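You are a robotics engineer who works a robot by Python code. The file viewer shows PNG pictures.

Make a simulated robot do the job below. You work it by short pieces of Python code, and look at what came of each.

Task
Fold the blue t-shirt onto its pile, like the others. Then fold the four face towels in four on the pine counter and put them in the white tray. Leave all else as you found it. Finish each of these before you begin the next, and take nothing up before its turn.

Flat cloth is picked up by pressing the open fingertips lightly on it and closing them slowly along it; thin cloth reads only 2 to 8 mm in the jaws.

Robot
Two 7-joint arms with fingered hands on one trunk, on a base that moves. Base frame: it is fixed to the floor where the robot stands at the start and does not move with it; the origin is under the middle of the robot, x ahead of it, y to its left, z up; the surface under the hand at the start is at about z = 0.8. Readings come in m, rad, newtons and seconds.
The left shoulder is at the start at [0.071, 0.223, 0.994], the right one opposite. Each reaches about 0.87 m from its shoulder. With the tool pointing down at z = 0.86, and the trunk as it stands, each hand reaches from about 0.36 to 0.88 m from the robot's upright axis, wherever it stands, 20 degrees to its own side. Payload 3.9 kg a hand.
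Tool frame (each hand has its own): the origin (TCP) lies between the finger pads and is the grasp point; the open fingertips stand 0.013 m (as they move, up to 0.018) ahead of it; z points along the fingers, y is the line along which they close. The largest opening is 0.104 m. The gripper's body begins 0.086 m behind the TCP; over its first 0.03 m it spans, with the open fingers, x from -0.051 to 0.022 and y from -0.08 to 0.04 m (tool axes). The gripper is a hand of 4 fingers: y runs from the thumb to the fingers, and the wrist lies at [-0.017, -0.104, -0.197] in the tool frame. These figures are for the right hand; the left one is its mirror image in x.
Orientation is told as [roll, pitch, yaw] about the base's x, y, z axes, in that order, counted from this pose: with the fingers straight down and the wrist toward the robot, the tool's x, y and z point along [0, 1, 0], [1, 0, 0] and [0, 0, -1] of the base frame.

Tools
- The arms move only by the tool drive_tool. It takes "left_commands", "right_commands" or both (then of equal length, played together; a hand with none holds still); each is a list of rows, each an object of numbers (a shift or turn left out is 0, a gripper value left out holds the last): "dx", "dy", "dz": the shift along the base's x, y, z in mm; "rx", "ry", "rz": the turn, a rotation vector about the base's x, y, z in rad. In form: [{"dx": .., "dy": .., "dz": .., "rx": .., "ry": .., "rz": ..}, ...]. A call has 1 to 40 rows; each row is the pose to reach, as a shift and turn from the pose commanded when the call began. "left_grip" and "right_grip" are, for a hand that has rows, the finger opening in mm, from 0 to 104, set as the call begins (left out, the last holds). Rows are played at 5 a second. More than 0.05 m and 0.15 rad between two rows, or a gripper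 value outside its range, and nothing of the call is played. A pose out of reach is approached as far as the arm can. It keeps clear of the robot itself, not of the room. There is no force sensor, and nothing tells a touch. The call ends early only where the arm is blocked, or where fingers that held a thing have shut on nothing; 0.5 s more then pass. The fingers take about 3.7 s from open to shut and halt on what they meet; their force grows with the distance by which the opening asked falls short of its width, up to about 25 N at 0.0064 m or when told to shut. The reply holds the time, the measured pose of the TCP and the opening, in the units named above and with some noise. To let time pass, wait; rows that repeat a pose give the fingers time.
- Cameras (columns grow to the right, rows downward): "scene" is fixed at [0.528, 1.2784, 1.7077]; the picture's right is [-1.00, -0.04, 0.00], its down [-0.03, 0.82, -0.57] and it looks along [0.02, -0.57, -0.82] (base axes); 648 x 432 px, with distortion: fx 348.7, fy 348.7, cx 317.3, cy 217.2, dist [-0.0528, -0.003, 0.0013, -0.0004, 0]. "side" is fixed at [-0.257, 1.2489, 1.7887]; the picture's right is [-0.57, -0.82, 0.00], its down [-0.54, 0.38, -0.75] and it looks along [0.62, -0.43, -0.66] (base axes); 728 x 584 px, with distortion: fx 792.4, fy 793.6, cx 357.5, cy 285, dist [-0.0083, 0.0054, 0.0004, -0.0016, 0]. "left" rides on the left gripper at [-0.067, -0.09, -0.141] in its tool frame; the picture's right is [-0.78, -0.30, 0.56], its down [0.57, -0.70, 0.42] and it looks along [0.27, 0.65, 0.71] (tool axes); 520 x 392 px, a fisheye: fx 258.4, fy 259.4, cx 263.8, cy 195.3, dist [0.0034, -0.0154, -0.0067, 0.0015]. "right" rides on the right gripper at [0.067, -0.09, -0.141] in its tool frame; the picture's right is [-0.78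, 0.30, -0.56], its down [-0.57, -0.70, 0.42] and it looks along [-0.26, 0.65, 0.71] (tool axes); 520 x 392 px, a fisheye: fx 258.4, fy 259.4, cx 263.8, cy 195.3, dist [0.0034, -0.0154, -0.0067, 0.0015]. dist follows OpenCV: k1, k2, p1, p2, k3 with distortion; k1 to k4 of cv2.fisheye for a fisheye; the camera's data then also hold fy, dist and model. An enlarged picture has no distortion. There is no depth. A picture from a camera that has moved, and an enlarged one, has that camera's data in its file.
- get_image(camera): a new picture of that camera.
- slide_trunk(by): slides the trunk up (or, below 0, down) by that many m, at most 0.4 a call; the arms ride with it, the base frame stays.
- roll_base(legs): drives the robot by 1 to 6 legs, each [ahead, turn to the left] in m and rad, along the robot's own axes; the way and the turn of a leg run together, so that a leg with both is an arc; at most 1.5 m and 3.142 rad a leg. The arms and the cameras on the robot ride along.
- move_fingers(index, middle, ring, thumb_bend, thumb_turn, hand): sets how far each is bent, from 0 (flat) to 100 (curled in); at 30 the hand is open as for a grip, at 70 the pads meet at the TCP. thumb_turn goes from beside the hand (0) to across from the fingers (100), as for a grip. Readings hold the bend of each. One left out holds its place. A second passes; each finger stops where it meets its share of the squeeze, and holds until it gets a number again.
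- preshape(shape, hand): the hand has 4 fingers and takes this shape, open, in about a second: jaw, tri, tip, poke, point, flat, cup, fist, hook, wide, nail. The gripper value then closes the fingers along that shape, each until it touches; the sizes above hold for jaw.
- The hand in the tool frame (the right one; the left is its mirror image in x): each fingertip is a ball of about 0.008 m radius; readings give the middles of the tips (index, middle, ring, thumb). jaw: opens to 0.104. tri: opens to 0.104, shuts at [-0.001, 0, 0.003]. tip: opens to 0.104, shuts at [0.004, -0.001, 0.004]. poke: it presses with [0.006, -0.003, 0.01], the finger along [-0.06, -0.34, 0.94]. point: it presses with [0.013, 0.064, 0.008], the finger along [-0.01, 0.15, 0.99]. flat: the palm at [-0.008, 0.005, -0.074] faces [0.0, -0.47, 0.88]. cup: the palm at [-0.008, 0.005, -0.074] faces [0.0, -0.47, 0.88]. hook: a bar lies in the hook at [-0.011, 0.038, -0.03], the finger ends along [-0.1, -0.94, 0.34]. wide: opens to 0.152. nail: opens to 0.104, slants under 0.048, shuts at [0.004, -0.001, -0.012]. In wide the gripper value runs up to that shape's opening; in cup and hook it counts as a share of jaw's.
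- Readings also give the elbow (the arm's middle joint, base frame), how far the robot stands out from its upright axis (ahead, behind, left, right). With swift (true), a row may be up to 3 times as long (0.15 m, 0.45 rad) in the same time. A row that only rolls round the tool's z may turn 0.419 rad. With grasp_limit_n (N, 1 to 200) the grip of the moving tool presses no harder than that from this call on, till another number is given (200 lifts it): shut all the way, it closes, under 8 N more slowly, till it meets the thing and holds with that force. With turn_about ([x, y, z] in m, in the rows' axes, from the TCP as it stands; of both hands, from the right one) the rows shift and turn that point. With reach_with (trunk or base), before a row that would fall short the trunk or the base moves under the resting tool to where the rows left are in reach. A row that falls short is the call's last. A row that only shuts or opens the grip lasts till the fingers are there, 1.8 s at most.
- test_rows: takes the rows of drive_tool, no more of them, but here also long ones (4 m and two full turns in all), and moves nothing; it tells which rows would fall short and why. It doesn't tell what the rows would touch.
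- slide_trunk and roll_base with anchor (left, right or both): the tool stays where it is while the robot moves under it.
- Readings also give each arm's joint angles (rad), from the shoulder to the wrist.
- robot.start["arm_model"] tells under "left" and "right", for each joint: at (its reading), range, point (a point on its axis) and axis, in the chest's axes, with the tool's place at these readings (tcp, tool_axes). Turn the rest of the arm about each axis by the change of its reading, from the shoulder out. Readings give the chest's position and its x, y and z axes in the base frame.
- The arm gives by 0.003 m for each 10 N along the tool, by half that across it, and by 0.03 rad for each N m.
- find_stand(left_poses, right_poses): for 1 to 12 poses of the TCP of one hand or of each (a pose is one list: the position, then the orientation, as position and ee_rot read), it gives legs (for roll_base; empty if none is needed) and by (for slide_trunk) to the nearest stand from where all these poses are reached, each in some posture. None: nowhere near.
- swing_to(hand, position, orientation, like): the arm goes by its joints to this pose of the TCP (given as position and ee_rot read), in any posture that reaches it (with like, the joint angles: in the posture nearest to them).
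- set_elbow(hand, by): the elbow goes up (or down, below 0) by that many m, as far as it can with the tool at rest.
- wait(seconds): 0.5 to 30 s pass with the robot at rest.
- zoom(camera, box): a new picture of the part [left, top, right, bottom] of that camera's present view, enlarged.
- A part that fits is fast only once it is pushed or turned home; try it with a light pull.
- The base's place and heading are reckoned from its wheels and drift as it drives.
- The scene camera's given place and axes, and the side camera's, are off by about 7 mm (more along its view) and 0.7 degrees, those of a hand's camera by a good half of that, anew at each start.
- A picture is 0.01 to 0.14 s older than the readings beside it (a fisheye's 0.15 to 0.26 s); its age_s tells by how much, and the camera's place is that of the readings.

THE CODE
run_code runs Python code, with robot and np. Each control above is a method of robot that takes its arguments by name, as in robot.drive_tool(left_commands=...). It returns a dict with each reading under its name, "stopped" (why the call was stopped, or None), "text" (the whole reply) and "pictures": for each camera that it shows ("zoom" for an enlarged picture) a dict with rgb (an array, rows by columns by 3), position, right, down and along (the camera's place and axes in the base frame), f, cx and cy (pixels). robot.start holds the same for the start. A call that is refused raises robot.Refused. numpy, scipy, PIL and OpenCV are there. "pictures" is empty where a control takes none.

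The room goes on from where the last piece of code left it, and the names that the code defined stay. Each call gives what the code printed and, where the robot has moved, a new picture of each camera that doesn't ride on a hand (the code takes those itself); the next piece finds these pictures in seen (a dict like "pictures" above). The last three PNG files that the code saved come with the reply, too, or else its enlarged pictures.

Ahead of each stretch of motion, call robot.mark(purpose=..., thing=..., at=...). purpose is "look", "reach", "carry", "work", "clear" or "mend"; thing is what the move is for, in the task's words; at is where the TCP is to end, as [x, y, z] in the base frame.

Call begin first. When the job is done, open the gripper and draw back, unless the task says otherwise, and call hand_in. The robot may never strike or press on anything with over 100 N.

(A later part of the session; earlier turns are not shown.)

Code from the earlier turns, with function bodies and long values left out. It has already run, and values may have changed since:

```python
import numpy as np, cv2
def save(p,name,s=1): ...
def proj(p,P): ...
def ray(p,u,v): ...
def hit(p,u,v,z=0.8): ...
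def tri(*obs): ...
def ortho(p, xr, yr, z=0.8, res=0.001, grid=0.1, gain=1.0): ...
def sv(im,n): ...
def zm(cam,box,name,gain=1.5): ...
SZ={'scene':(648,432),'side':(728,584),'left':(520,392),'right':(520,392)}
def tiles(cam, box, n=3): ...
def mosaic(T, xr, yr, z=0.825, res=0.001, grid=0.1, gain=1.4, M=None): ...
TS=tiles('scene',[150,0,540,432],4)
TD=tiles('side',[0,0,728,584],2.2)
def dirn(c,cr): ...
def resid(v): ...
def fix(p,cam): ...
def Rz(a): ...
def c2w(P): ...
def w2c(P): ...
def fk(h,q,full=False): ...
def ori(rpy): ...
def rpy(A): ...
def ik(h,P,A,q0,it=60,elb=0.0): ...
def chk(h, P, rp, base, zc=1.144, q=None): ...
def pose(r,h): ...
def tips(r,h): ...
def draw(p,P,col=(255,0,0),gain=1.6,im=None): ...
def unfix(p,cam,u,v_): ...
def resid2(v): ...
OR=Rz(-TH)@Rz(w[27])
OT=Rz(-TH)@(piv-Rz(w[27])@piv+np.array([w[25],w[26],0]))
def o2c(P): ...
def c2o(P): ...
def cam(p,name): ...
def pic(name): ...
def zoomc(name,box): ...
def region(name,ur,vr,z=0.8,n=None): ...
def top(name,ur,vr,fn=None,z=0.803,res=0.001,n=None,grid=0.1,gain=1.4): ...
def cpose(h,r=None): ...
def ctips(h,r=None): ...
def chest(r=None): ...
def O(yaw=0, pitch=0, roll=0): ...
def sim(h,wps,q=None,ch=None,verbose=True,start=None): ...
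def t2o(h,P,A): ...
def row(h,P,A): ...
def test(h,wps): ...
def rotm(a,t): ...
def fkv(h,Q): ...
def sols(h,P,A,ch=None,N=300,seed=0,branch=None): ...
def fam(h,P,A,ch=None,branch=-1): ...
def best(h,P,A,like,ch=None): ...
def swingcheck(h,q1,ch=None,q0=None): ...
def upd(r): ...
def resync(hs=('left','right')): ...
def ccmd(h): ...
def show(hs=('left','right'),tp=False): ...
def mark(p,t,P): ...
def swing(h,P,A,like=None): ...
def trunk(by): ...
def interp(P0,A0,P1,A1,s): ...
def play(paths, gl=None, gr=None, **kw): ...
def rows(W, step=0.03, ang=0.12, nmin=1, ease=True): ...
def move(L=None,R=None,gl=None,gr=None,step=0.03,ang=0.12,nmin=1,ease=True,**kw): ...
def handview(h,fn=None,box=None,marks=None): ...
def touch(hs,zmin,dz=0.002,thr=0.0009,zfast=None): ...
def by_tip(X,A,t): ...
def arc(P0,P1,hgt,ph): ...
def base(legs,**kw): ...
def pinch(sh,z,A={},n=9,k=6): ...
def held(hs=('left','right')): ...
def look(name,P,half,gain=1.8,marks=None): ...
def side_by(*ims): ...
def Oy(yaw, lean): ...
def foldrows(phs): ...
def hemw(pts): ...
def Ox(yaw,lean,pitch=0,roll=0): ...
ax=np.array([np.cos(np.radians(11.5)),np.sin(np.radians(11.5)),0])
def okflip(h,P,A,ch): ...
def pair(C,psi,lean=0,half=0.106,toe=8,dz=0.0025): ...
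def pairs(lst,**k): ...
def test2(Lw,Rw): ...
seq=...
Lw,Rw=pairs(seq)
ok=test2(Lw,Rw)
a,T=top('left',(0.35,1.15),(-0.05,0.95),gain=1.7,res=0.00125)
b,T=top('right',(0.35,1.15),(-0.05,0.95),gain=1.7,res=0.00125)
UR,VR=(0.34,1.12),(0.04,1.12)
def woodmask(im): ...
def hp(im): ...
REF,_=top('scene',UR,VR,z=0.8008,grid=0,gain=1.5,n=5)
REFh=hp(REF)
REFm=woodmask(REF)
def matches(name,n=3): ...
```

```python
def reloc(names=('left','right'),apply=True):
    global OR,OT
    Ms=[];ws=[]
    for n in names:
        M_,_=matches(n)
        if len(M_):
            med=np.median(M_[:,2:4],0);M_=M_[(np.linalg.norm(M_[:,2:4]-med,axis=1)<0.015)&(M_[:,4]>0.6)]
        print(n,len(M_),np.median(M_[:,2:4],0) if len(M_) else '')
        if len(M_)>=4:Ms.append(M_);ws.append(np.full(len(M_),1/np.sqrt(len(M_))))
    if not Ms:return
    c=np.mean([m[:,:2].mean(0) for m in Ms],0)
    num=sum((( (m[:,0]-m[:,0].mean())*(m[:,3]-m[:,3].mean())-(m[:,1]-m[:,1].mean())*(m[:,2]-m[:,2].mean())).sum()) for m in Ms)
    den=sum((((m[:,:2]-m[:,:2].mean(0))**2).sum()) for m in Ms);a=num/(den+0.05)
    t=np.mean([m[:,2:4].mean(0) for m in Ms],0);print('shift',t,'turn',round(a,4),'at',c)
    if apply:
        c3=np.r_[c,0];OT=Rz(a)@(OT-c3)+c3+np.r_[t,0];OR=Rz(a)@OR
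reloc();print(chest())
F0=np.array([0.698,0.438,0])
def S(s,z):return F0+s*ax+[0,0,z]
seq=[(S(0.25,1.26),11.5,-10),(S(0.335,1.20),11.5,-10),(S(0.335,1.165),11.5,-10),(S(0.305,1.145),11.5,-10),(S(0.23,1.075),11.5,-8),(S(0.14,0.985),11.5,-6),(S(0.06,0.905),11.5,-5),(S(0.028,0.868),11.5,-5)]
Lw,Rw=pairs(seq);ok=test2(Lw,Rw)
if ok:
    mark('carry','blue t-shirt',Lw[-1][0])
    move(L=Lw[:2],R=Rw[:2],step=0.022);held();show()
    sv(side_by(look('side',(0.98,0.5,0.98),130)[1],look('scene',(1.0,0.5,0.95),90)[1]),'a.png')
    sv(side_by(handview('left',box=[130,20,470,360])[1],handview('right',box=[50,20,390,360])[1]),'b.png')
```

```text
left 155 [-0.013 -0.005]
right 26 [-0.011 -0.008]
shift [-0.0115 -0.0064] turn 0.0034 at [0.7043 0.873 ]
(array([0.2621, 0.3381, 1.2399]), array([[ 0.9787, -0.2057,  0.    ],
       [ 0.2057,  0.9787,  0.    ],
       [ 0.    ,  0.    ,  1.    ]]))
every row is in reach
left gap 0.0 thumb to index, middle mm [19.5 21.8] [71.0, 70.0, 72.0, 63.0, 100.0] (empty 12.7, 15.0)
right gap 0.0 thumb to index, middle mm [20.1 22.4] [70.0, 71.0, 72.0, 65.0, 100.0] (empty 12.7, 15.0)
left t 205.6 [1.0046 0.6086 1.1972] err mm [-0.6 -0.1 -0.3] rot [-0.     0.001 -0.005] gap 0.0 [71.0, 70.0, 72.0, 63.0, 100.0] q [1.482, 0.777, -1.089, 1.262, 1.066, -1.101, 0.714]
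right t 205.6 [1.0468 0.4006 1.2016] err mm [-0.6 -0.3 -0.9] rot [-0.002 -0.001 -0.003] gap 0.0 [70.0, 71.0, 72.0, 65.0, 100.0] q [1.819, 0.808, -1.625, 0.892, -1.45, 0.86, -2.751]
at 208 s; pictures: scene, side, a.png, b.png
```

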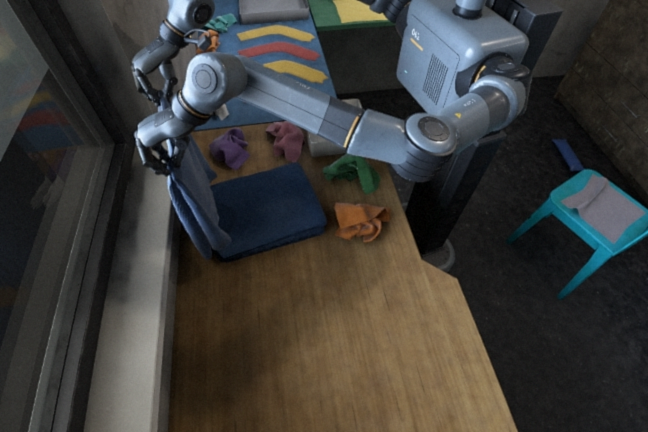

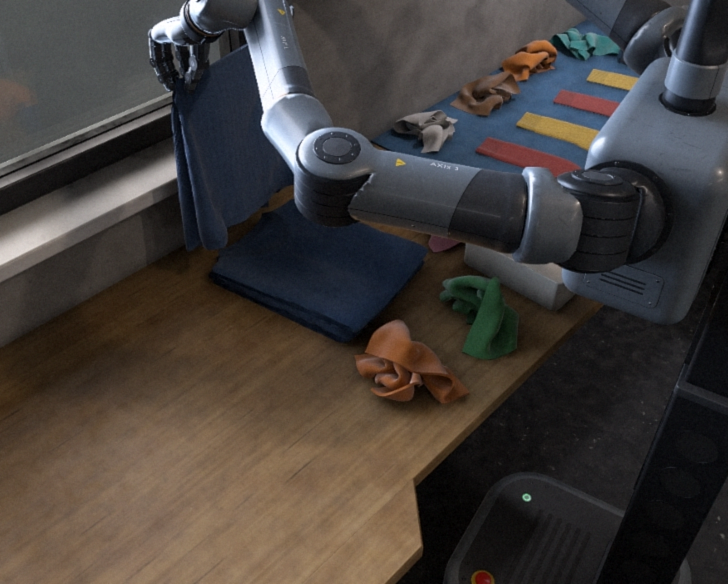

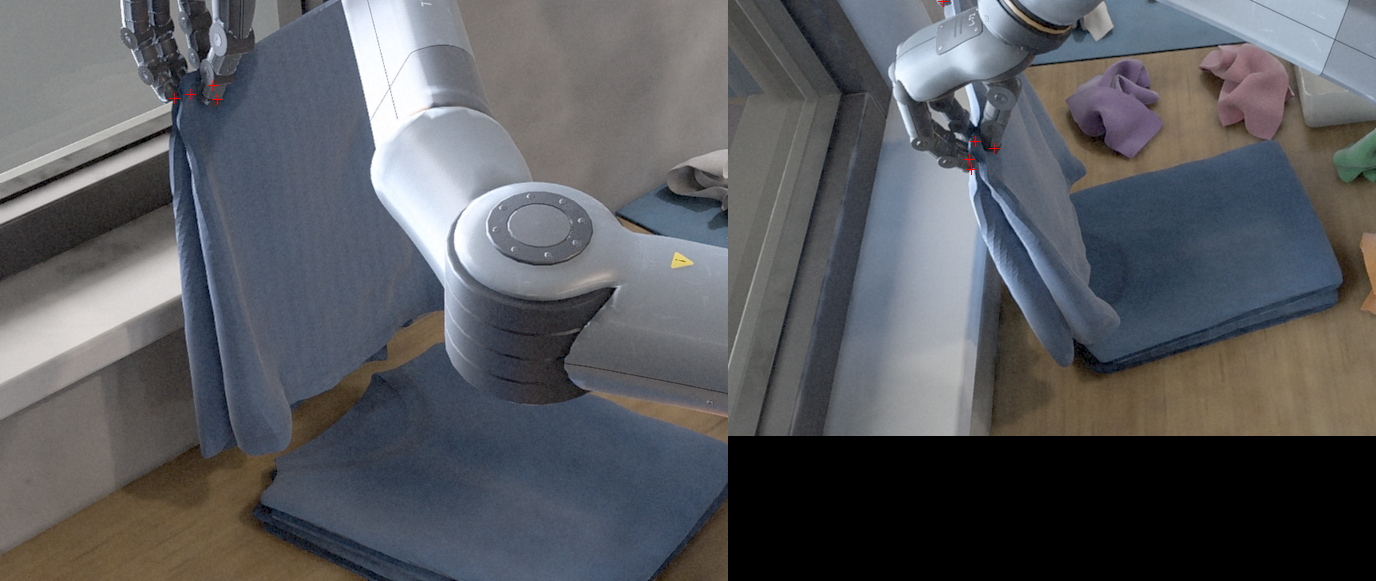

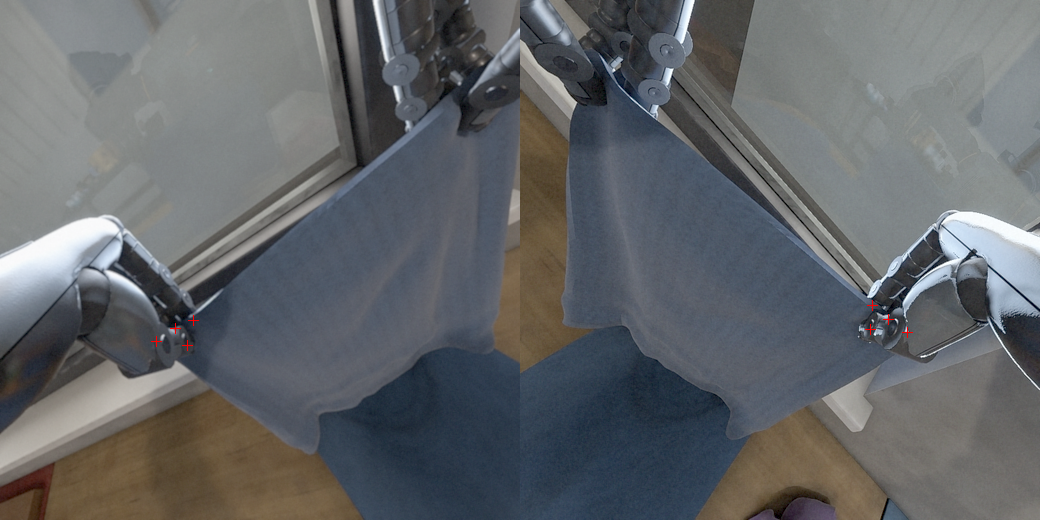

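```python
zD,_=look('side',(0.98,0.5,0.98),130);zS,_=look('scene',(1.0,0.5,0.95),90)
for n,a,b in [('chest corner',(207,457),(340,365)),('hem corner',(262,455),(372,345)),('pile shoulder',(262,500),(374,362))]:
    print(n,tri((zD,*a),(zS,*b)))
zD2,i1=look('side',(0.70,0.44,0.83),75);zS2,i2=look('scene',(0.70,0.44,0.83),50)
sv(side_by(i1,i2),'a.png')
```

```text
chest corner (array([1.0068, 0.6567, 0.8825]), [np.float64(0.0015140186650628889), np.float64(0.0015140186650630123)])
hem corner (array([0.9696, 0.6332, 0.8869]), [np.float64(0.003519431959439239), np.float64(0.0035194319594390837)])
pile shoulder (array([0.9793, 0.6298, 0.8345]), [np.float64(6.711482744915987e-05), np.float64(6.711482744918539e-05)])
at 208 s; pictures: a.png
```

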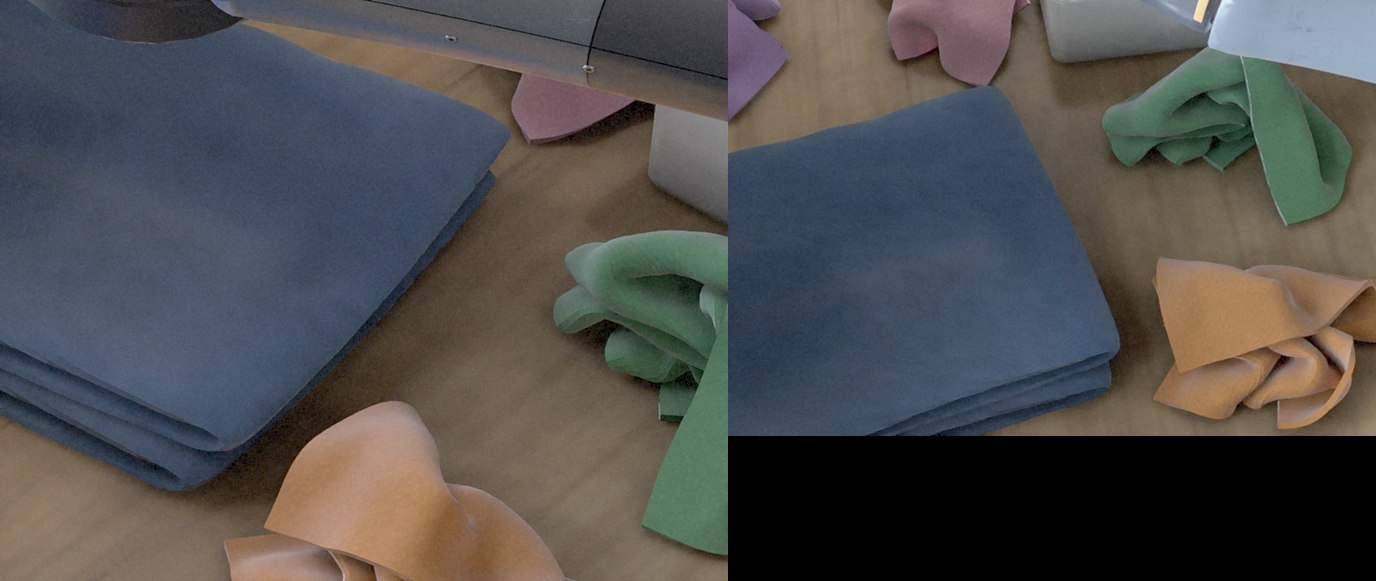

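```python
print('fold corner',tri((zD2,225,447),(zS2,389,348)))
F0=np.array([0.698,0.433,0])
seq=[(S(0.335,1.168),11.5,-10),(S(0.312,1.144),11.5,-10),(S(0.27,1.118),11.5,-9),(S(0.20,1.062),11.5,-8),(S(0.15,1.012),11.5,-7)]
Lw,Rw=pairs(seq);ok=test2(Lw,Rw)
if ok:
    move(L=Lw,R=Rw,step=0.02);held();show()
    sv(side_by(look('side',(0.93,0.5,0.9),120)[1],look('scene',(0.95,0.5,0.88),75)[1]),'a.png')
    sv(side_by(handview('left',box=[130,20,470,360])[1],handview('right',box=[50,20,390,360])[1]),'b.png')
```

```text
fold corner (array([0.6744, 0.5629, 0.8335]), [np.float64(0.0015202507185729933), np.float64(0.001520250718572784)])
every row is in reach
left gap 0.0 thumb to index, middle mm [19.5 21.8] [71.0, 70.0, 72.0, 63.0, 100.0] (empty 12.7, 15.0)
right gap 0.0 thumb to index, middle mm [20.1 22.4] [70.0, 71.0, 72.0, 65.0, 100.0] (empty 12.7, 15.0)
left t 211.0 [0.8238 0.5659 1.0096] err mm [-0.  -0.9  0.1] rot [ 0.004 -0.004 -0.   ] gap 0.0 [71.0, 70.0, 72.0, 63.0, 100.0] q [1.0, 1.112, -1.183, 2.105, 0.592, -1.121, 1.267]
right t 211.0 [0.8661 0.3592 1.0144] err mm [ 0.   0.2 -0.1] rot [-0.002 -0.005 -0.004] gap 0.0 [70.0, 71.0, 72.0, 65.0, 100.0] q [1.829, 1.124, -1.887, 1.847, -2.08, 0.752, -1.836]
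at 214 s; pictures: scene, side, a.png, b.png
```

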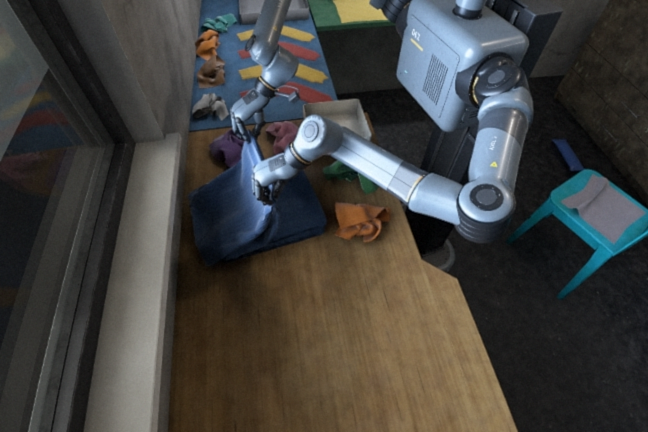

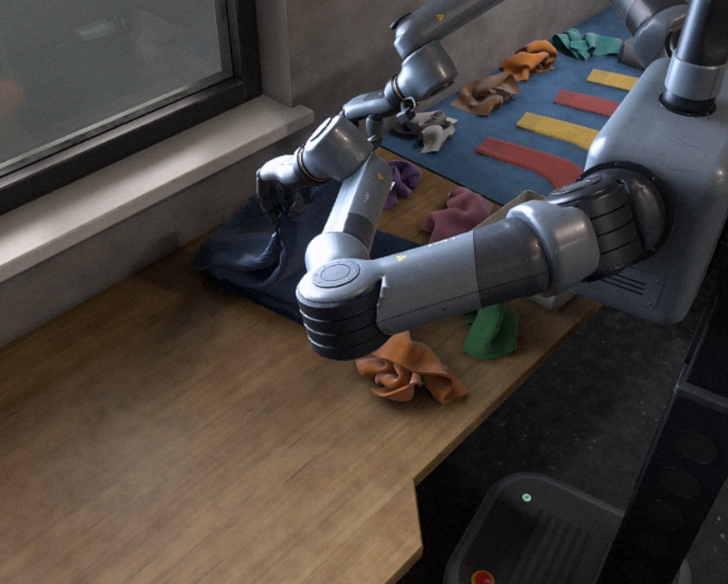

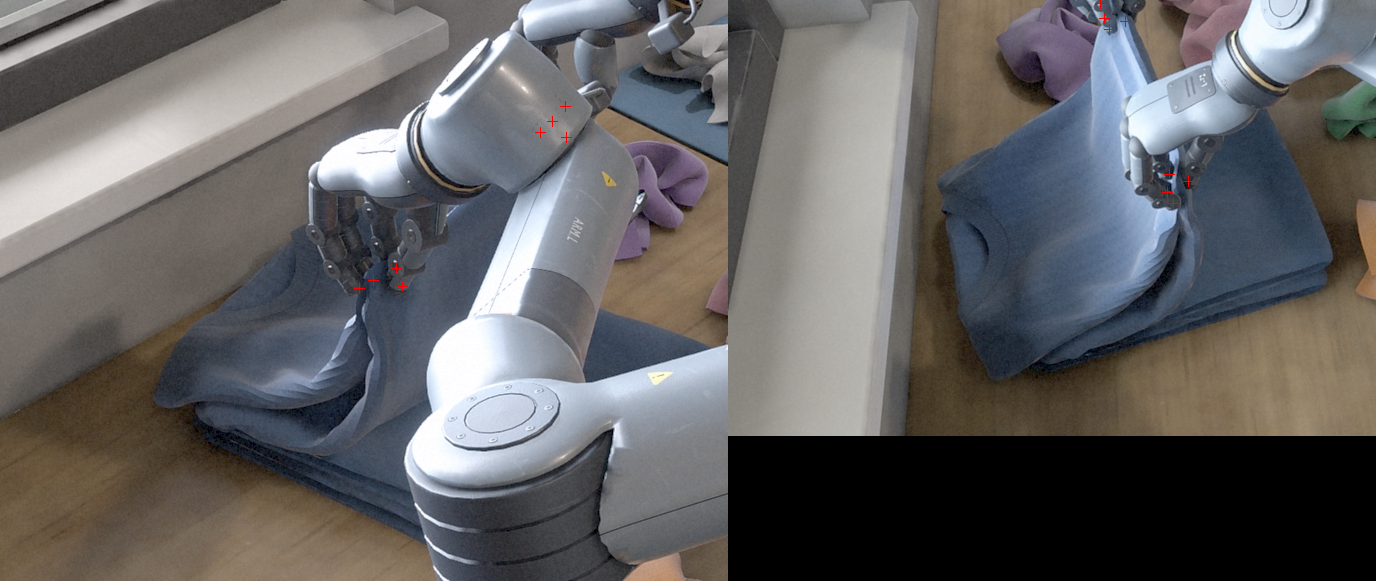

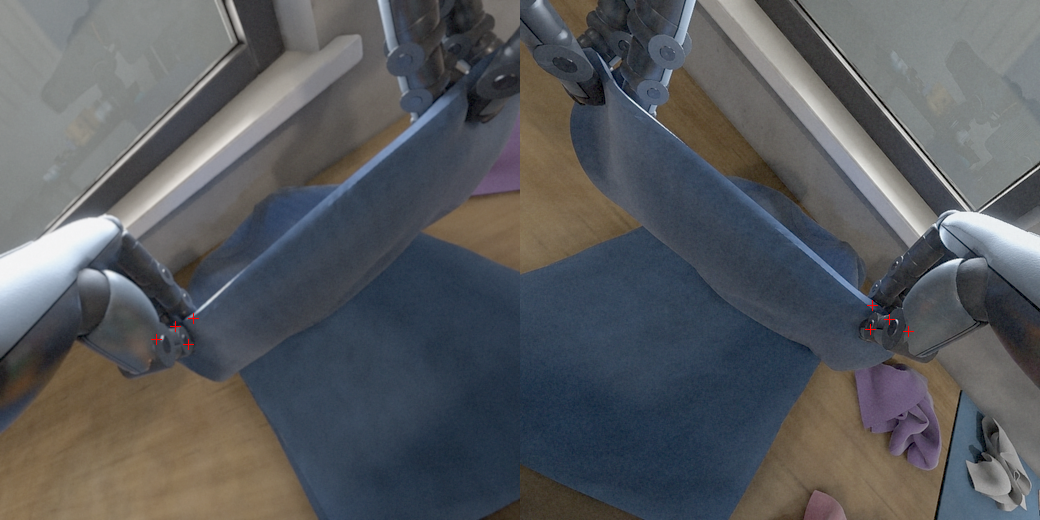

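```python
seq=[(S(0.09,0.955),11.5,-6),(S(0.04,0.90),11.5,-6),(S(0.018,0.868),11.5,-6)]
Lw,Rw=pairs(seq);ok=test2(Lw,Rw)
if ok:
    move(L=Lw,R=Rw,step=0.018);held();show()
    sv(side_by(look('side',(0.85,0.5,0.86),120)[1],look('scene',(0.86,0.48,0.86),75)[1]),'a.png')
    a,T=top('scene',(0.62,1.14),(0.22,0.70),z=0.85,res=0.0006,grid=0.05,gain=1.9);sv(a,'o1.png')
    sv(side_by(handview('left',box=[130,20,470,360])[1],handview('right',box=[50,20,390,360])[1]),'b.png')
```

```text
every row is in reach
left gap 0.0 thumb to index, middle mm [20.2 22.3] [71.0, 70.0, 72.0, 63.0, 100.0] (empty 12.7, 15.0)
right gap 0.0 thumb to index, middle mm [20.1 22.4] [70.0, 71.0, 72.0, 65.0, 100.0] (empty 12.7, 15.0)
left t 221.2 [0.6946 0.5399 0.8663] err mm [ 0.1 -0.6  0.8] rot [ 0.    -0.003 -0.003] gap 0.0 [71.0, 70.0, 72.0, 63.0, 100.0] q [0.616, 1.117, -1.377, 2.246, 0.01, -1.1, 1.534]
right t 221.2 [0.7369 0.3329 0.8713] err mm [0.1 0.2 0.8] rot [-0.001 -0.004  0.002] gap 0.0 [70.0, 71.0, 72.0, 65.0, 100.0] q [1.52, 1.044, -1.918, 2.173, -2.704, 0.998, -1.293]
at 221 s; pictures: scene, side, a.png, o1.png, b.png
```

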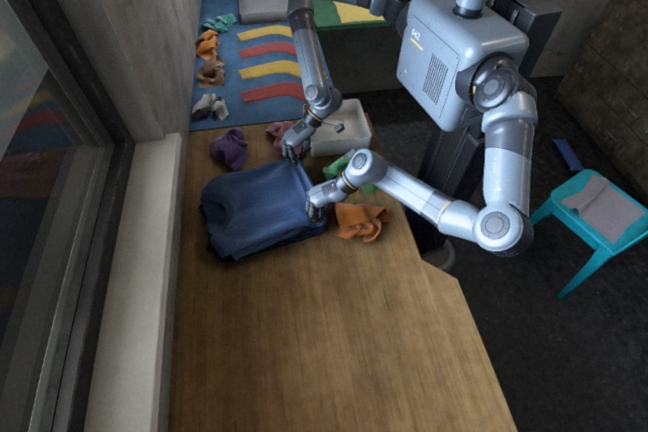

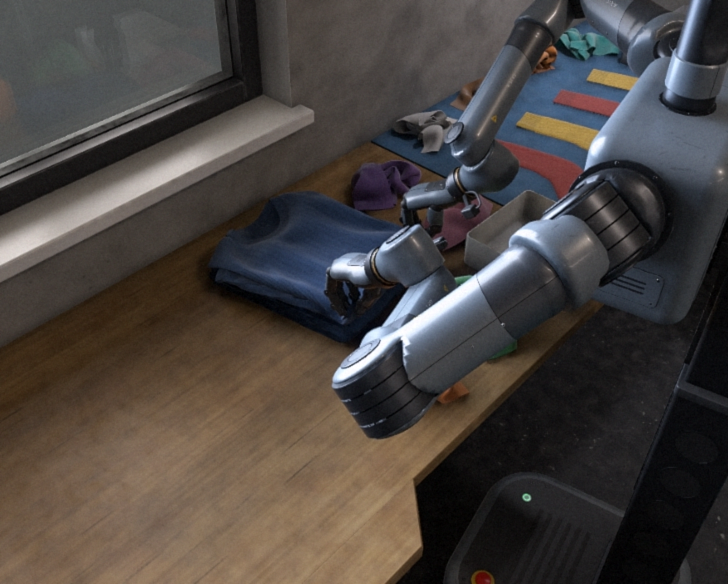

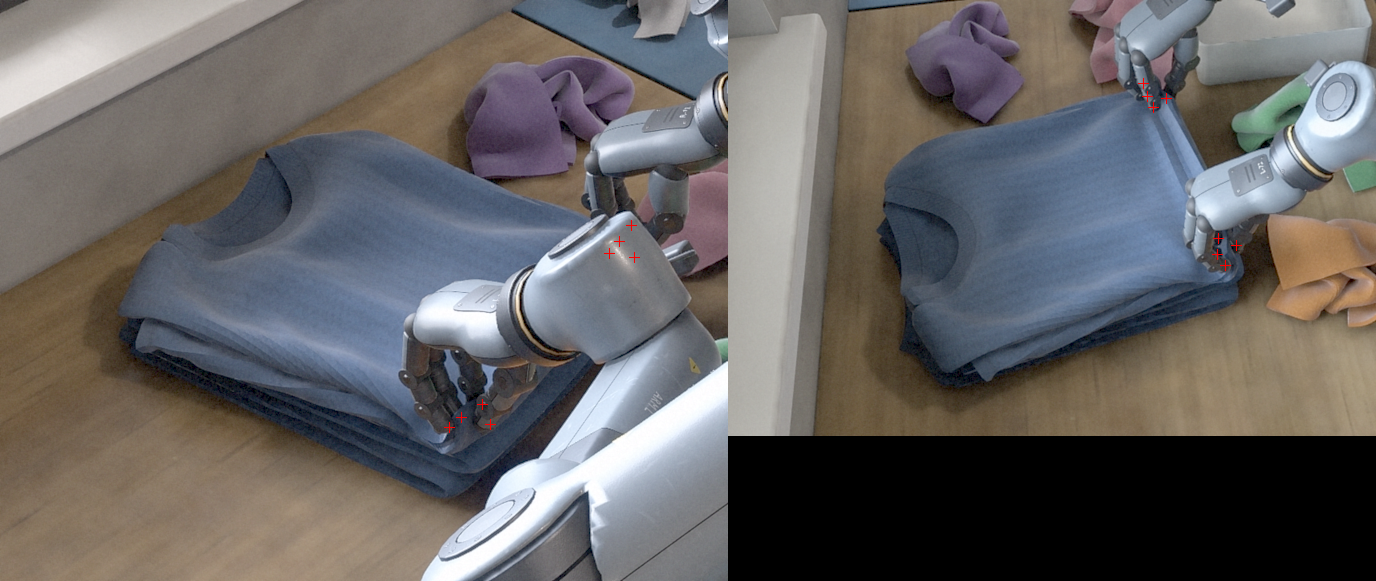

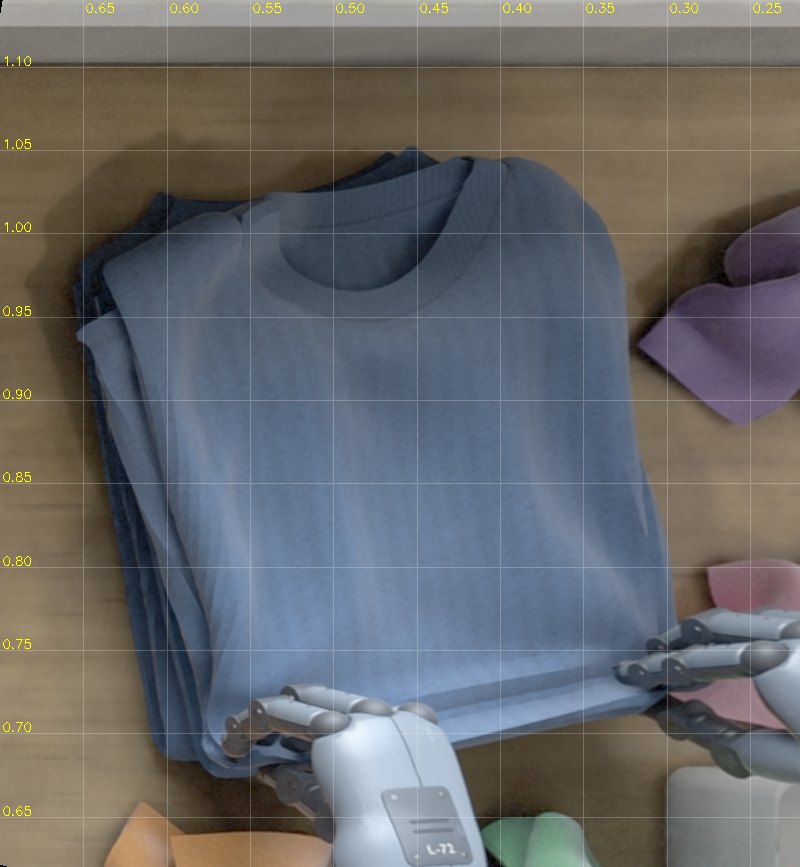

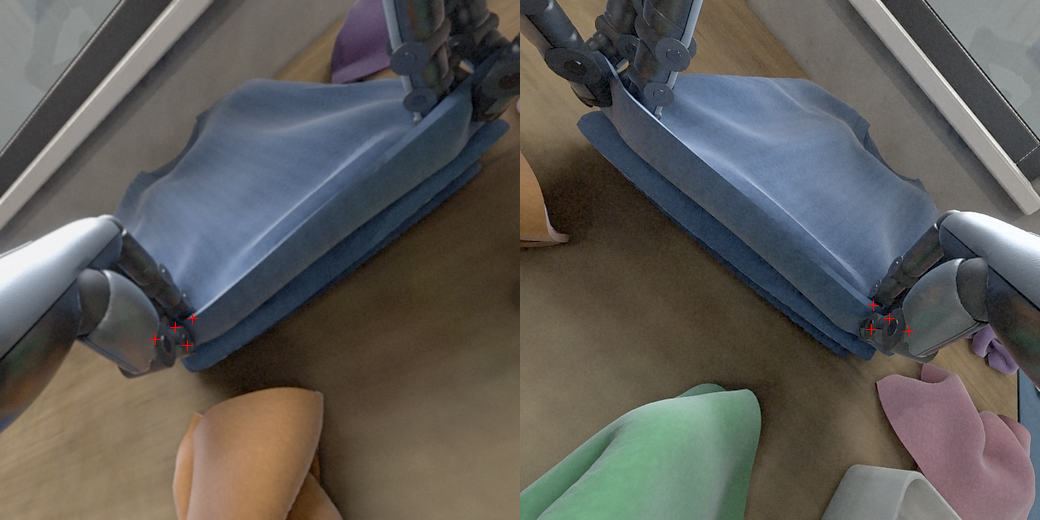

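```python
mark('clear','blue t-shirt',S(0.02,0.98))
Lw,Rw=pairs([(S(0.0,0.871),11.5,0)]);ok=test2(Lw,Rw)
move(L=Lw,R=Rw,gl=40,gr=40,nmin=8,ease=False)
Lw,Rw=pairs([(S(-0.008,0.885),11.5,2),(S(0.03,0.97),11.5,0)]);ok=test2(Lw,Rw)
move(L=Lw,R=Rw,step=0.025);show()
sv(side_by(look('side',(0.85,0.5,0.86),120)[1],look('scene',(0.86,0.48,0.86),75)[1]),'a.png')
a,T=top('scene',(0.62,1.14),(0.22,0.70),z=0.85,res=0.0006,grid=0.05,gain=1.9);sv(a,'o1.png')
sv(side_by(handview('left',box=[130,20,470,360])[1],handview('right',box=[50,20,390,360])[1]),'b.png')
```

```text
every row is in reach
every row is in reach
left t 225.2 [0.7069 0.5428 0.9682] err mm [ 0.6 -0.1  0.7] rot [-0.     0.005 -0.001] gap 0.0399 [55.0, 55.0, 54.0, 55.0, 100.0] q [0.838, 1.227, -1.21, 2.419, 0.527, -1.248, 1.386]
right t 225.2 [0.7481 0.3348 0.9722] err mm [-0.4 -0.3 -0.3] rot [-0.002  0.005 -0.   ] gap 0.0412 [55.0, 54.0, 54.0, 54.0, 100.0] q [1.812, 1.211, -1.915, 2.178, -2.168, 0.888, -1.648]
at 225 s; pictures: scene, side, a.png, o1.png, b.png
```

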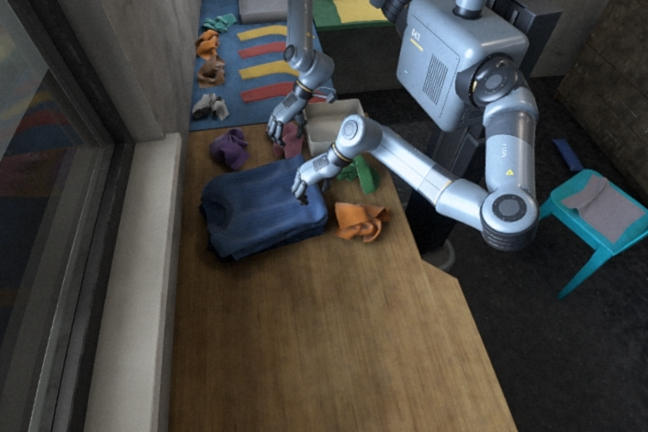

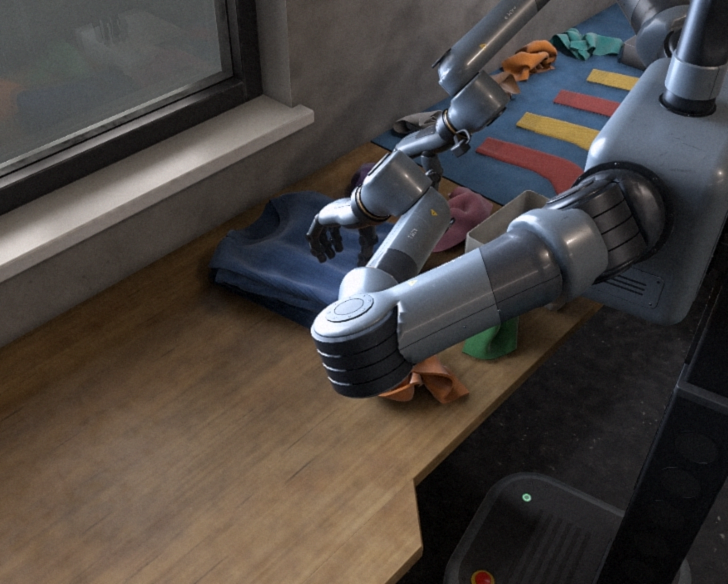

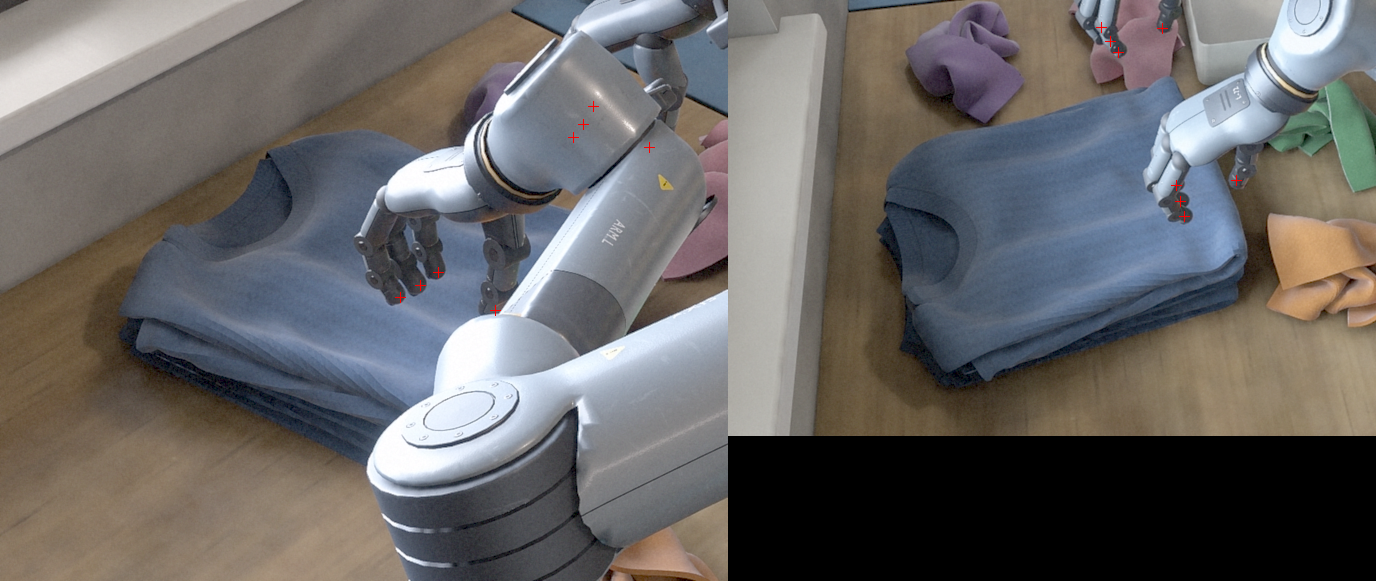

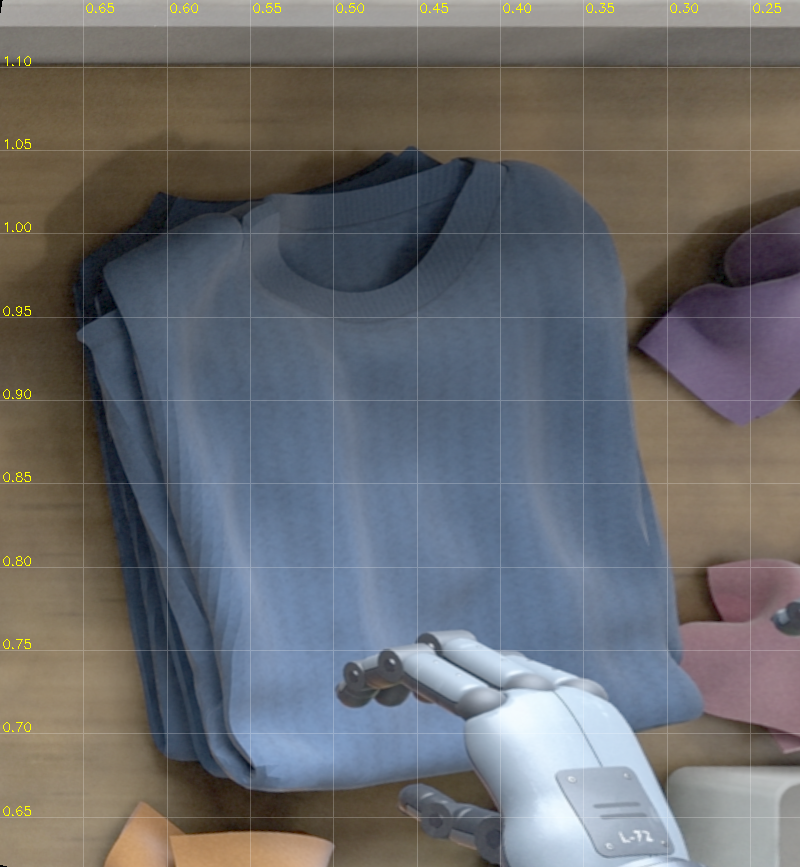

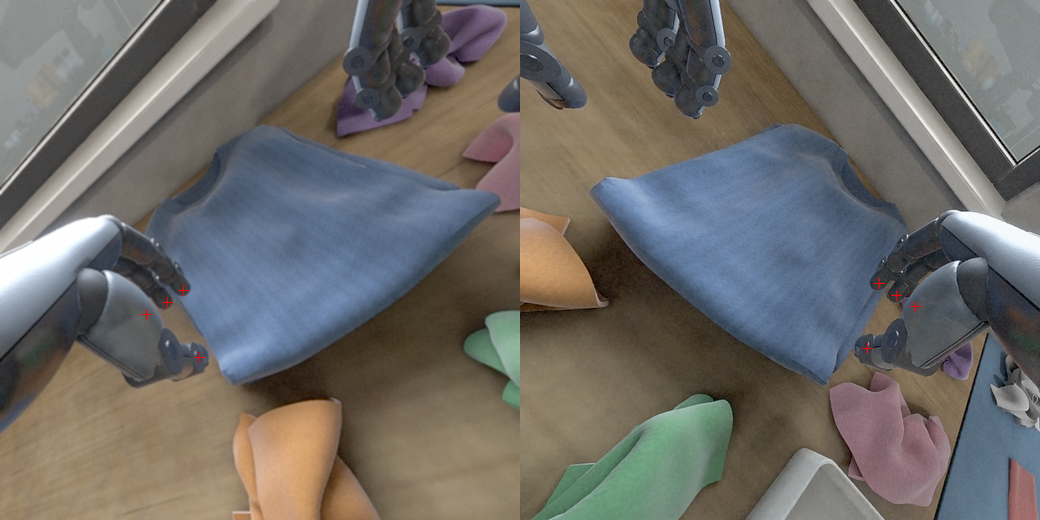

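```python
def sweep(Ts,ur,vr,zs,res=0.001,win=13):
    best=None
    for z in zs:
        hs=[];ms=[]
        for T in Ts:
            im=mosaic(T,ur,vr,z=z,res=res,grid=0,gain=1.5);g=np.log(cv2.cvtColor(im,cv2.COLOR_RGB2GRAY).astype(np.float32)+5)
            h=cv2.GaussianBlur(g,(0,0),1.0)-cv2.GaussianBlur(g,(0,0),4);hs.append(h/np.sqrt(cv2.GaussianBlur(h*h,(0,0),win/2)+1e-5))
        sc=0;k=0
        for i in range(len(hs)):
            for j in range(i):sc=sc+cv2.GaussianBlur(hs[i]*hs[j],(0,0),win/2);k+=1
        sc/=k
        if best is None:best=sc.copy();Z=np.full(sc.shape,z)
        m=sc>best;best[m]=sc[m];Z[m]=z
    return Z,best
ur,vr=(0.64,1.08),(0.26,0.68)
Ts=[region(n,ur,vr,0.86,k) for n,k in(('left',3),('right',3),('scene',6))]
Z,sc=sweep(Ts,ur,vr,np.arange(0.80,0.91,0.003),win=21)
col=cv2.applyColorMap(((Z-0.8)/0.11*255).astype(np.uint8),cv2.COLORMAP_JET)[...,::-1].copy();col[sc<0.15]=0
sv(side_by(col,mosaic(Ts[2],ur,vr,z=0.86,grid=0.05)),'o1.png')
print(np.round(Z[40:420:40,50:400:40],3))
sv(side_by(look('scene',(0.55,0.47,0.82),55)[1],look('scene',(0.84,0.17,0.82),45)[1]),'a.png')
```

```text
[[0.848 0.863 0.845 0.839 0.851 0.863 0.857 0.803 0.905]
 [0.878 0.866 0.878 0.857 0.869 0.881 0.878 0.821 0.809]
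 [0.836 0.881 0.857 0.851 0.815 0.815 0.875 0.833 0.899]
 [0.851 0.827 0.824 0.809 0.848 0.848 0.815 0.839 0.83 ]
 [0.848 0.908 0.815 0.851 0.878 0.806 0.881 0.857 0.809]
 [0.851 0.827 0.872 0.848 0.875 0.806 0.878 0.848 0.803]
 [0.89  0.896 0.872 0.878 0.875 0.878 0.875 0.866 0.845]
 [0.845 0.821 0.872 0.842 0.8   0.896 0.878 0.872 0.869]
 [0.878 0.875 0.875 0.878 0.842 0.869 0.845 0.878 0.878]
 [0.809 0.884 0.887 0.86  0.854 0.857 0.896 0.902 0.809]]
at 225 s; pictures: o1.png, a.png
```

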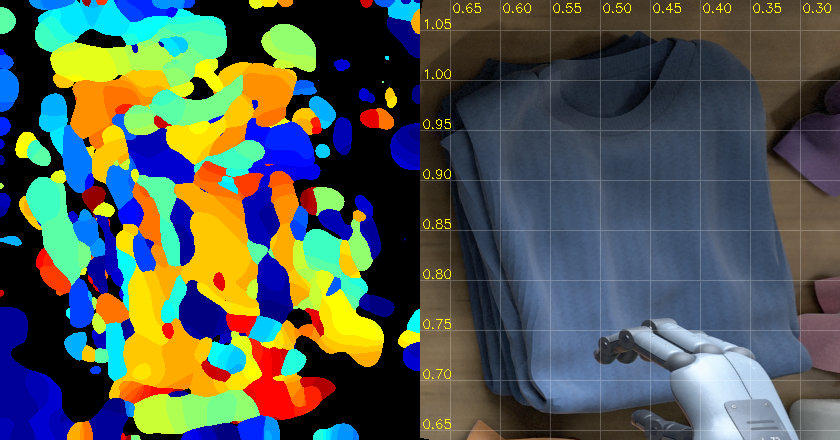

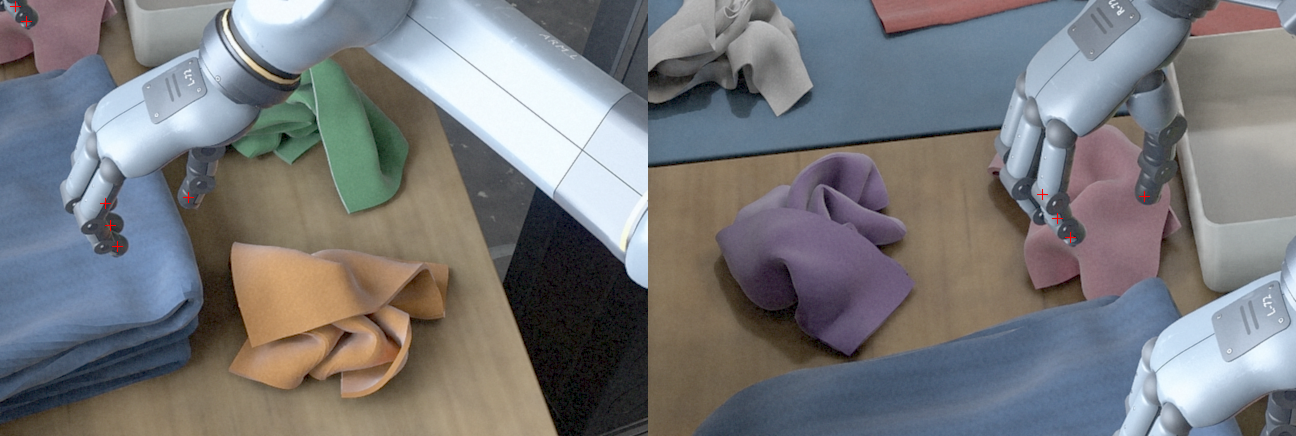

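```python
def views(P,rad,names=('scene','side','left','right'),fn='a.png',gain=1.7,marks=None,size=560):
    out={};ims=[]
    for n in names:
        p=pic(n);d=np.linalg.norm(np.array(P)-p['position']);half=max(rad/d*p['f'],SZ[n][1]/12.5)
        u=proj(p,np.array(P,float))
        if not(-10<u[0]<SZ[n][0]+10 and -10<u[1]<SZ[n][1]+10):print(n,'not in view');continue
        half=min(half,SZ[n][1]/2-1)
        z,_=look(n,P,half)
        s=size/z['rgb'].shape[0];q=dict(z);q['rgb']=cv2.resize(z['rgb'],None,fx=s,fy=s,interpolation=cv2.INTER_CUBIC)
        q['f']=z['f']*s;q['cx']=(z['cx']+.5)*s-.5;q['cy']=(z['cy']+.5)*s-.5;q.pop('fy',None)
        w_=q['rgb'].shape[1]
        if w_>size:
            c=int(np.clip(proj(q,np.array(P,float))[0]-size/2,0,w_-size));q['rgb']=q['rgb'][:,c:c+size].copy();q['cx']-=c
        im=draw(q,np.vstack([ctips('left'),ctips('right')]),gain=gain)
        if marks is not None:draw(q,np.array(marks,float),(0,255,0),im=im)
        cv2.putText(im,n,(4,14),0,0.5,(255,255,0),1);out[n]=q;ims.append(np.pad(im,((0,max(0,size-im.shape[0])),(0,max(0,size-im.shape[1])),(0,0)))[:size,:size])
    k=len(ims);cols=2 if k==4 else k
    big=np.vstack([np.hstack(ims[i:i+cols]) for i in range(0,k,cols)]);sv(big,fn)
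    for i,n in enumerate(out):out[n]['off']=((i%cols)*size,(i//cols)*size)
    return out
def T3(V,**pts):
    X,e=tri(*[(V[n],p[0]-V[n]['off'][0],p[1]-V[n]['off'][1]) for n,p in pts.items()]);print(np.round(X,4),'res mm',np.round(np.array(e)*1000,1));return X
Vo=views((0.55,0.565,0.825),0.12,fn='a.png')
Vg=views((0.55,0.36,0.825),0.12,fn='b.png')
```

```text
left not in view
right not in view
at 225 s; pictures: a.png, b.png
```

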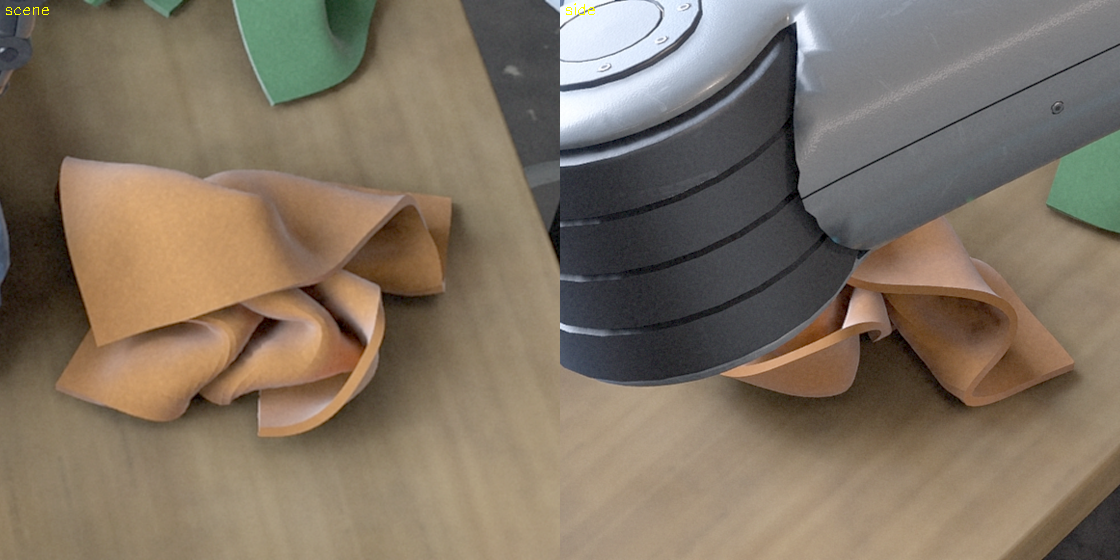

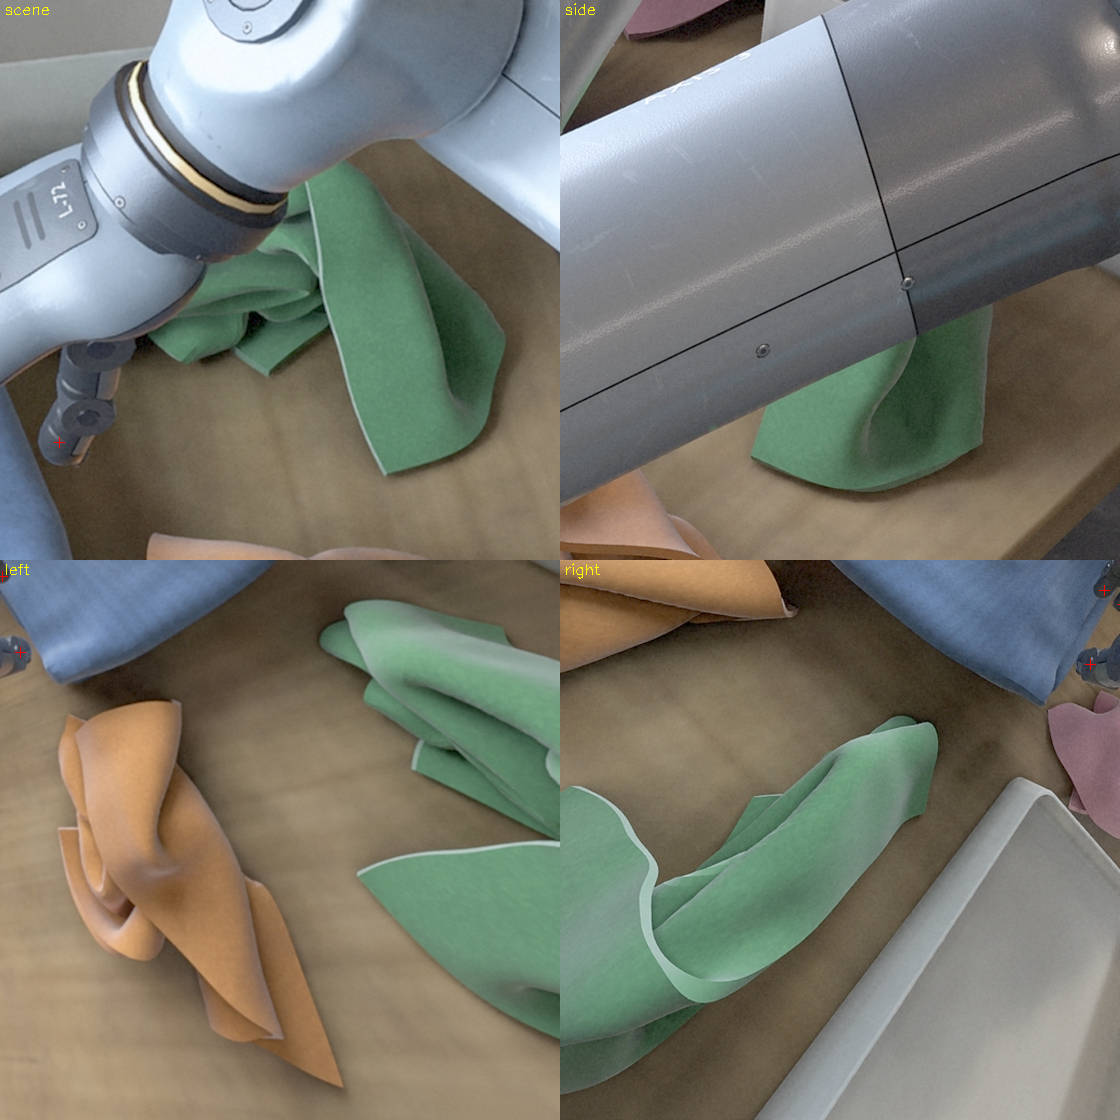

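```python
def virt(T,P,rad,size=560):
    c=T[0]['position'];a=np.array(P,float)-c;d=np.linalg.norm(a);a/=d
    rt=np.cross(a,[0,0,1.]) if abs(a[2])<0.97 else np.array([0,-1.,0])-a*(-a[1]);rt/=np.linalg.norm(rt);dn=np.cross(a,rt);f=size/2*d/rad
    q=dict(position=c,along=a,right=rt,down=dn,f=f,cx=size/2,cy=size/2)
    u,v_=np.meshgrid(np.arange(size),np.arange(size));X=c+a+((u-size/2)/f)[...,None]*rt+((v_-size/2)/f)[...,None]*dn
    acc=np.zeros((size,size,3),np.float32);W=np.zeros((size,size),np.float32)
    for p in T:
        uv=proj(p,X).astype(np.float32);h,w_=p['rgb'].shape[:2]
        m=np.minimum(np.minimum(uv[...,0],w_-1-uv[...,0]),np.minimum(uv[...,1],h-1-uv[...,1]));wt=np.clip(m/20,0,1)*(p['f']/500)**6
        if wt.max()<=0:continue
        acc+=cv2.remap(p['rgb'],uv[...,0],uv[...,1],cv2.INTER_CUBIC)*wt[...,None];W+=wt
    q['rgb']=np.clip(acc/np.maximum(W,1e-6)[...,None],0,255).astype(np.uint8);return q
def around(n,P,rad):
    p=pic(n);a=np.array(P,float)-p['position'];a/=np.linalg.norm(a);e1=np.cross(a,[0.3,0.1,1]);e1/=np.linalg.norm(e1);e2=np.cross(a,e1)
    pts=[np.array(P)+rad*1.2*k*(np.cos(t)*e1+np.sin(t)*e2) for t in np.linspace(0,6.28,16) for k in(0.5,1)]
    uv=proj(p,np.array(pts));W_,H_=SZ[n];ok=(uv[:,0]>-30)&(uv[:,0]<W_+30)&(uv[:,1]>-30)&(uv[:,1]<H_+30)
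    if ok.sum()<6:return []
    uv=np.clip(uv[ok],0,[W_,H_]);b=[*uv.min(0),*uv.max(0)];k=float(np.clip(1.7*min(W_/max(b[2]-b[0],1),H_/max(b[3]-b[1],1)),1.5,6))
    return [cam(t,n) for t in tiles(n,b,k)]
def views(P,rad,names=('scene','side','left','right'),fn='a.png',gain=1.7,marks=None,size=560,stored={},tp=True):
    out={};ims=[]
    for n in list(names)+list(stored):
        T=stored[n] if n in stored else around(n,P,rad)
        if not T:print(n,'not in view');continue
        q=virt(T,P,rad,size);im=draw(q,np.vstack([ctips('left'),ctips('right')]) if tp and n not in stored else np.array([[0,0,9.]]),gain=gain)
        if marks is not None:draw(q,np.array(marks,float),(0,255,0),im=im)
        cv2.putText(im,n,(4,14),0,0.5,(255,255,0),1);out[n]=q;ims.append(im)
    k=len(ims);cols=2 if k==4 else min(k,3)
    while len(ims)%cols:ims.append(ims[0]*0)
    sv(np.vstack([np.hstack(ims[i:i+cols]) for i in range(0,len(ims),cols)]),fn)
    for i,n in enumerate(out):out[n]['off']=((i%cols)*size,(i//cols)*size)
    return out
TS0=[cam(p,'scene') for p in TS];TD0=[cam(p,'side') for p in TD]
Vo=views((0.55,0.565,0.825),0.115,('scene','left'),'a.png',stored={'D':TD0})
Vg=views((0.55,0.36,0.825),0.115,('left','right'),'b.png',stored={'S':TS0,'D':TD0})
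Vp=views((0.85,0.16,0.825),0.2,('scene','left','right'),'c.png',stored={'D':TD0},size=700)
```

```text
at 225 s; pictures: a.png, b.png, c.png
```

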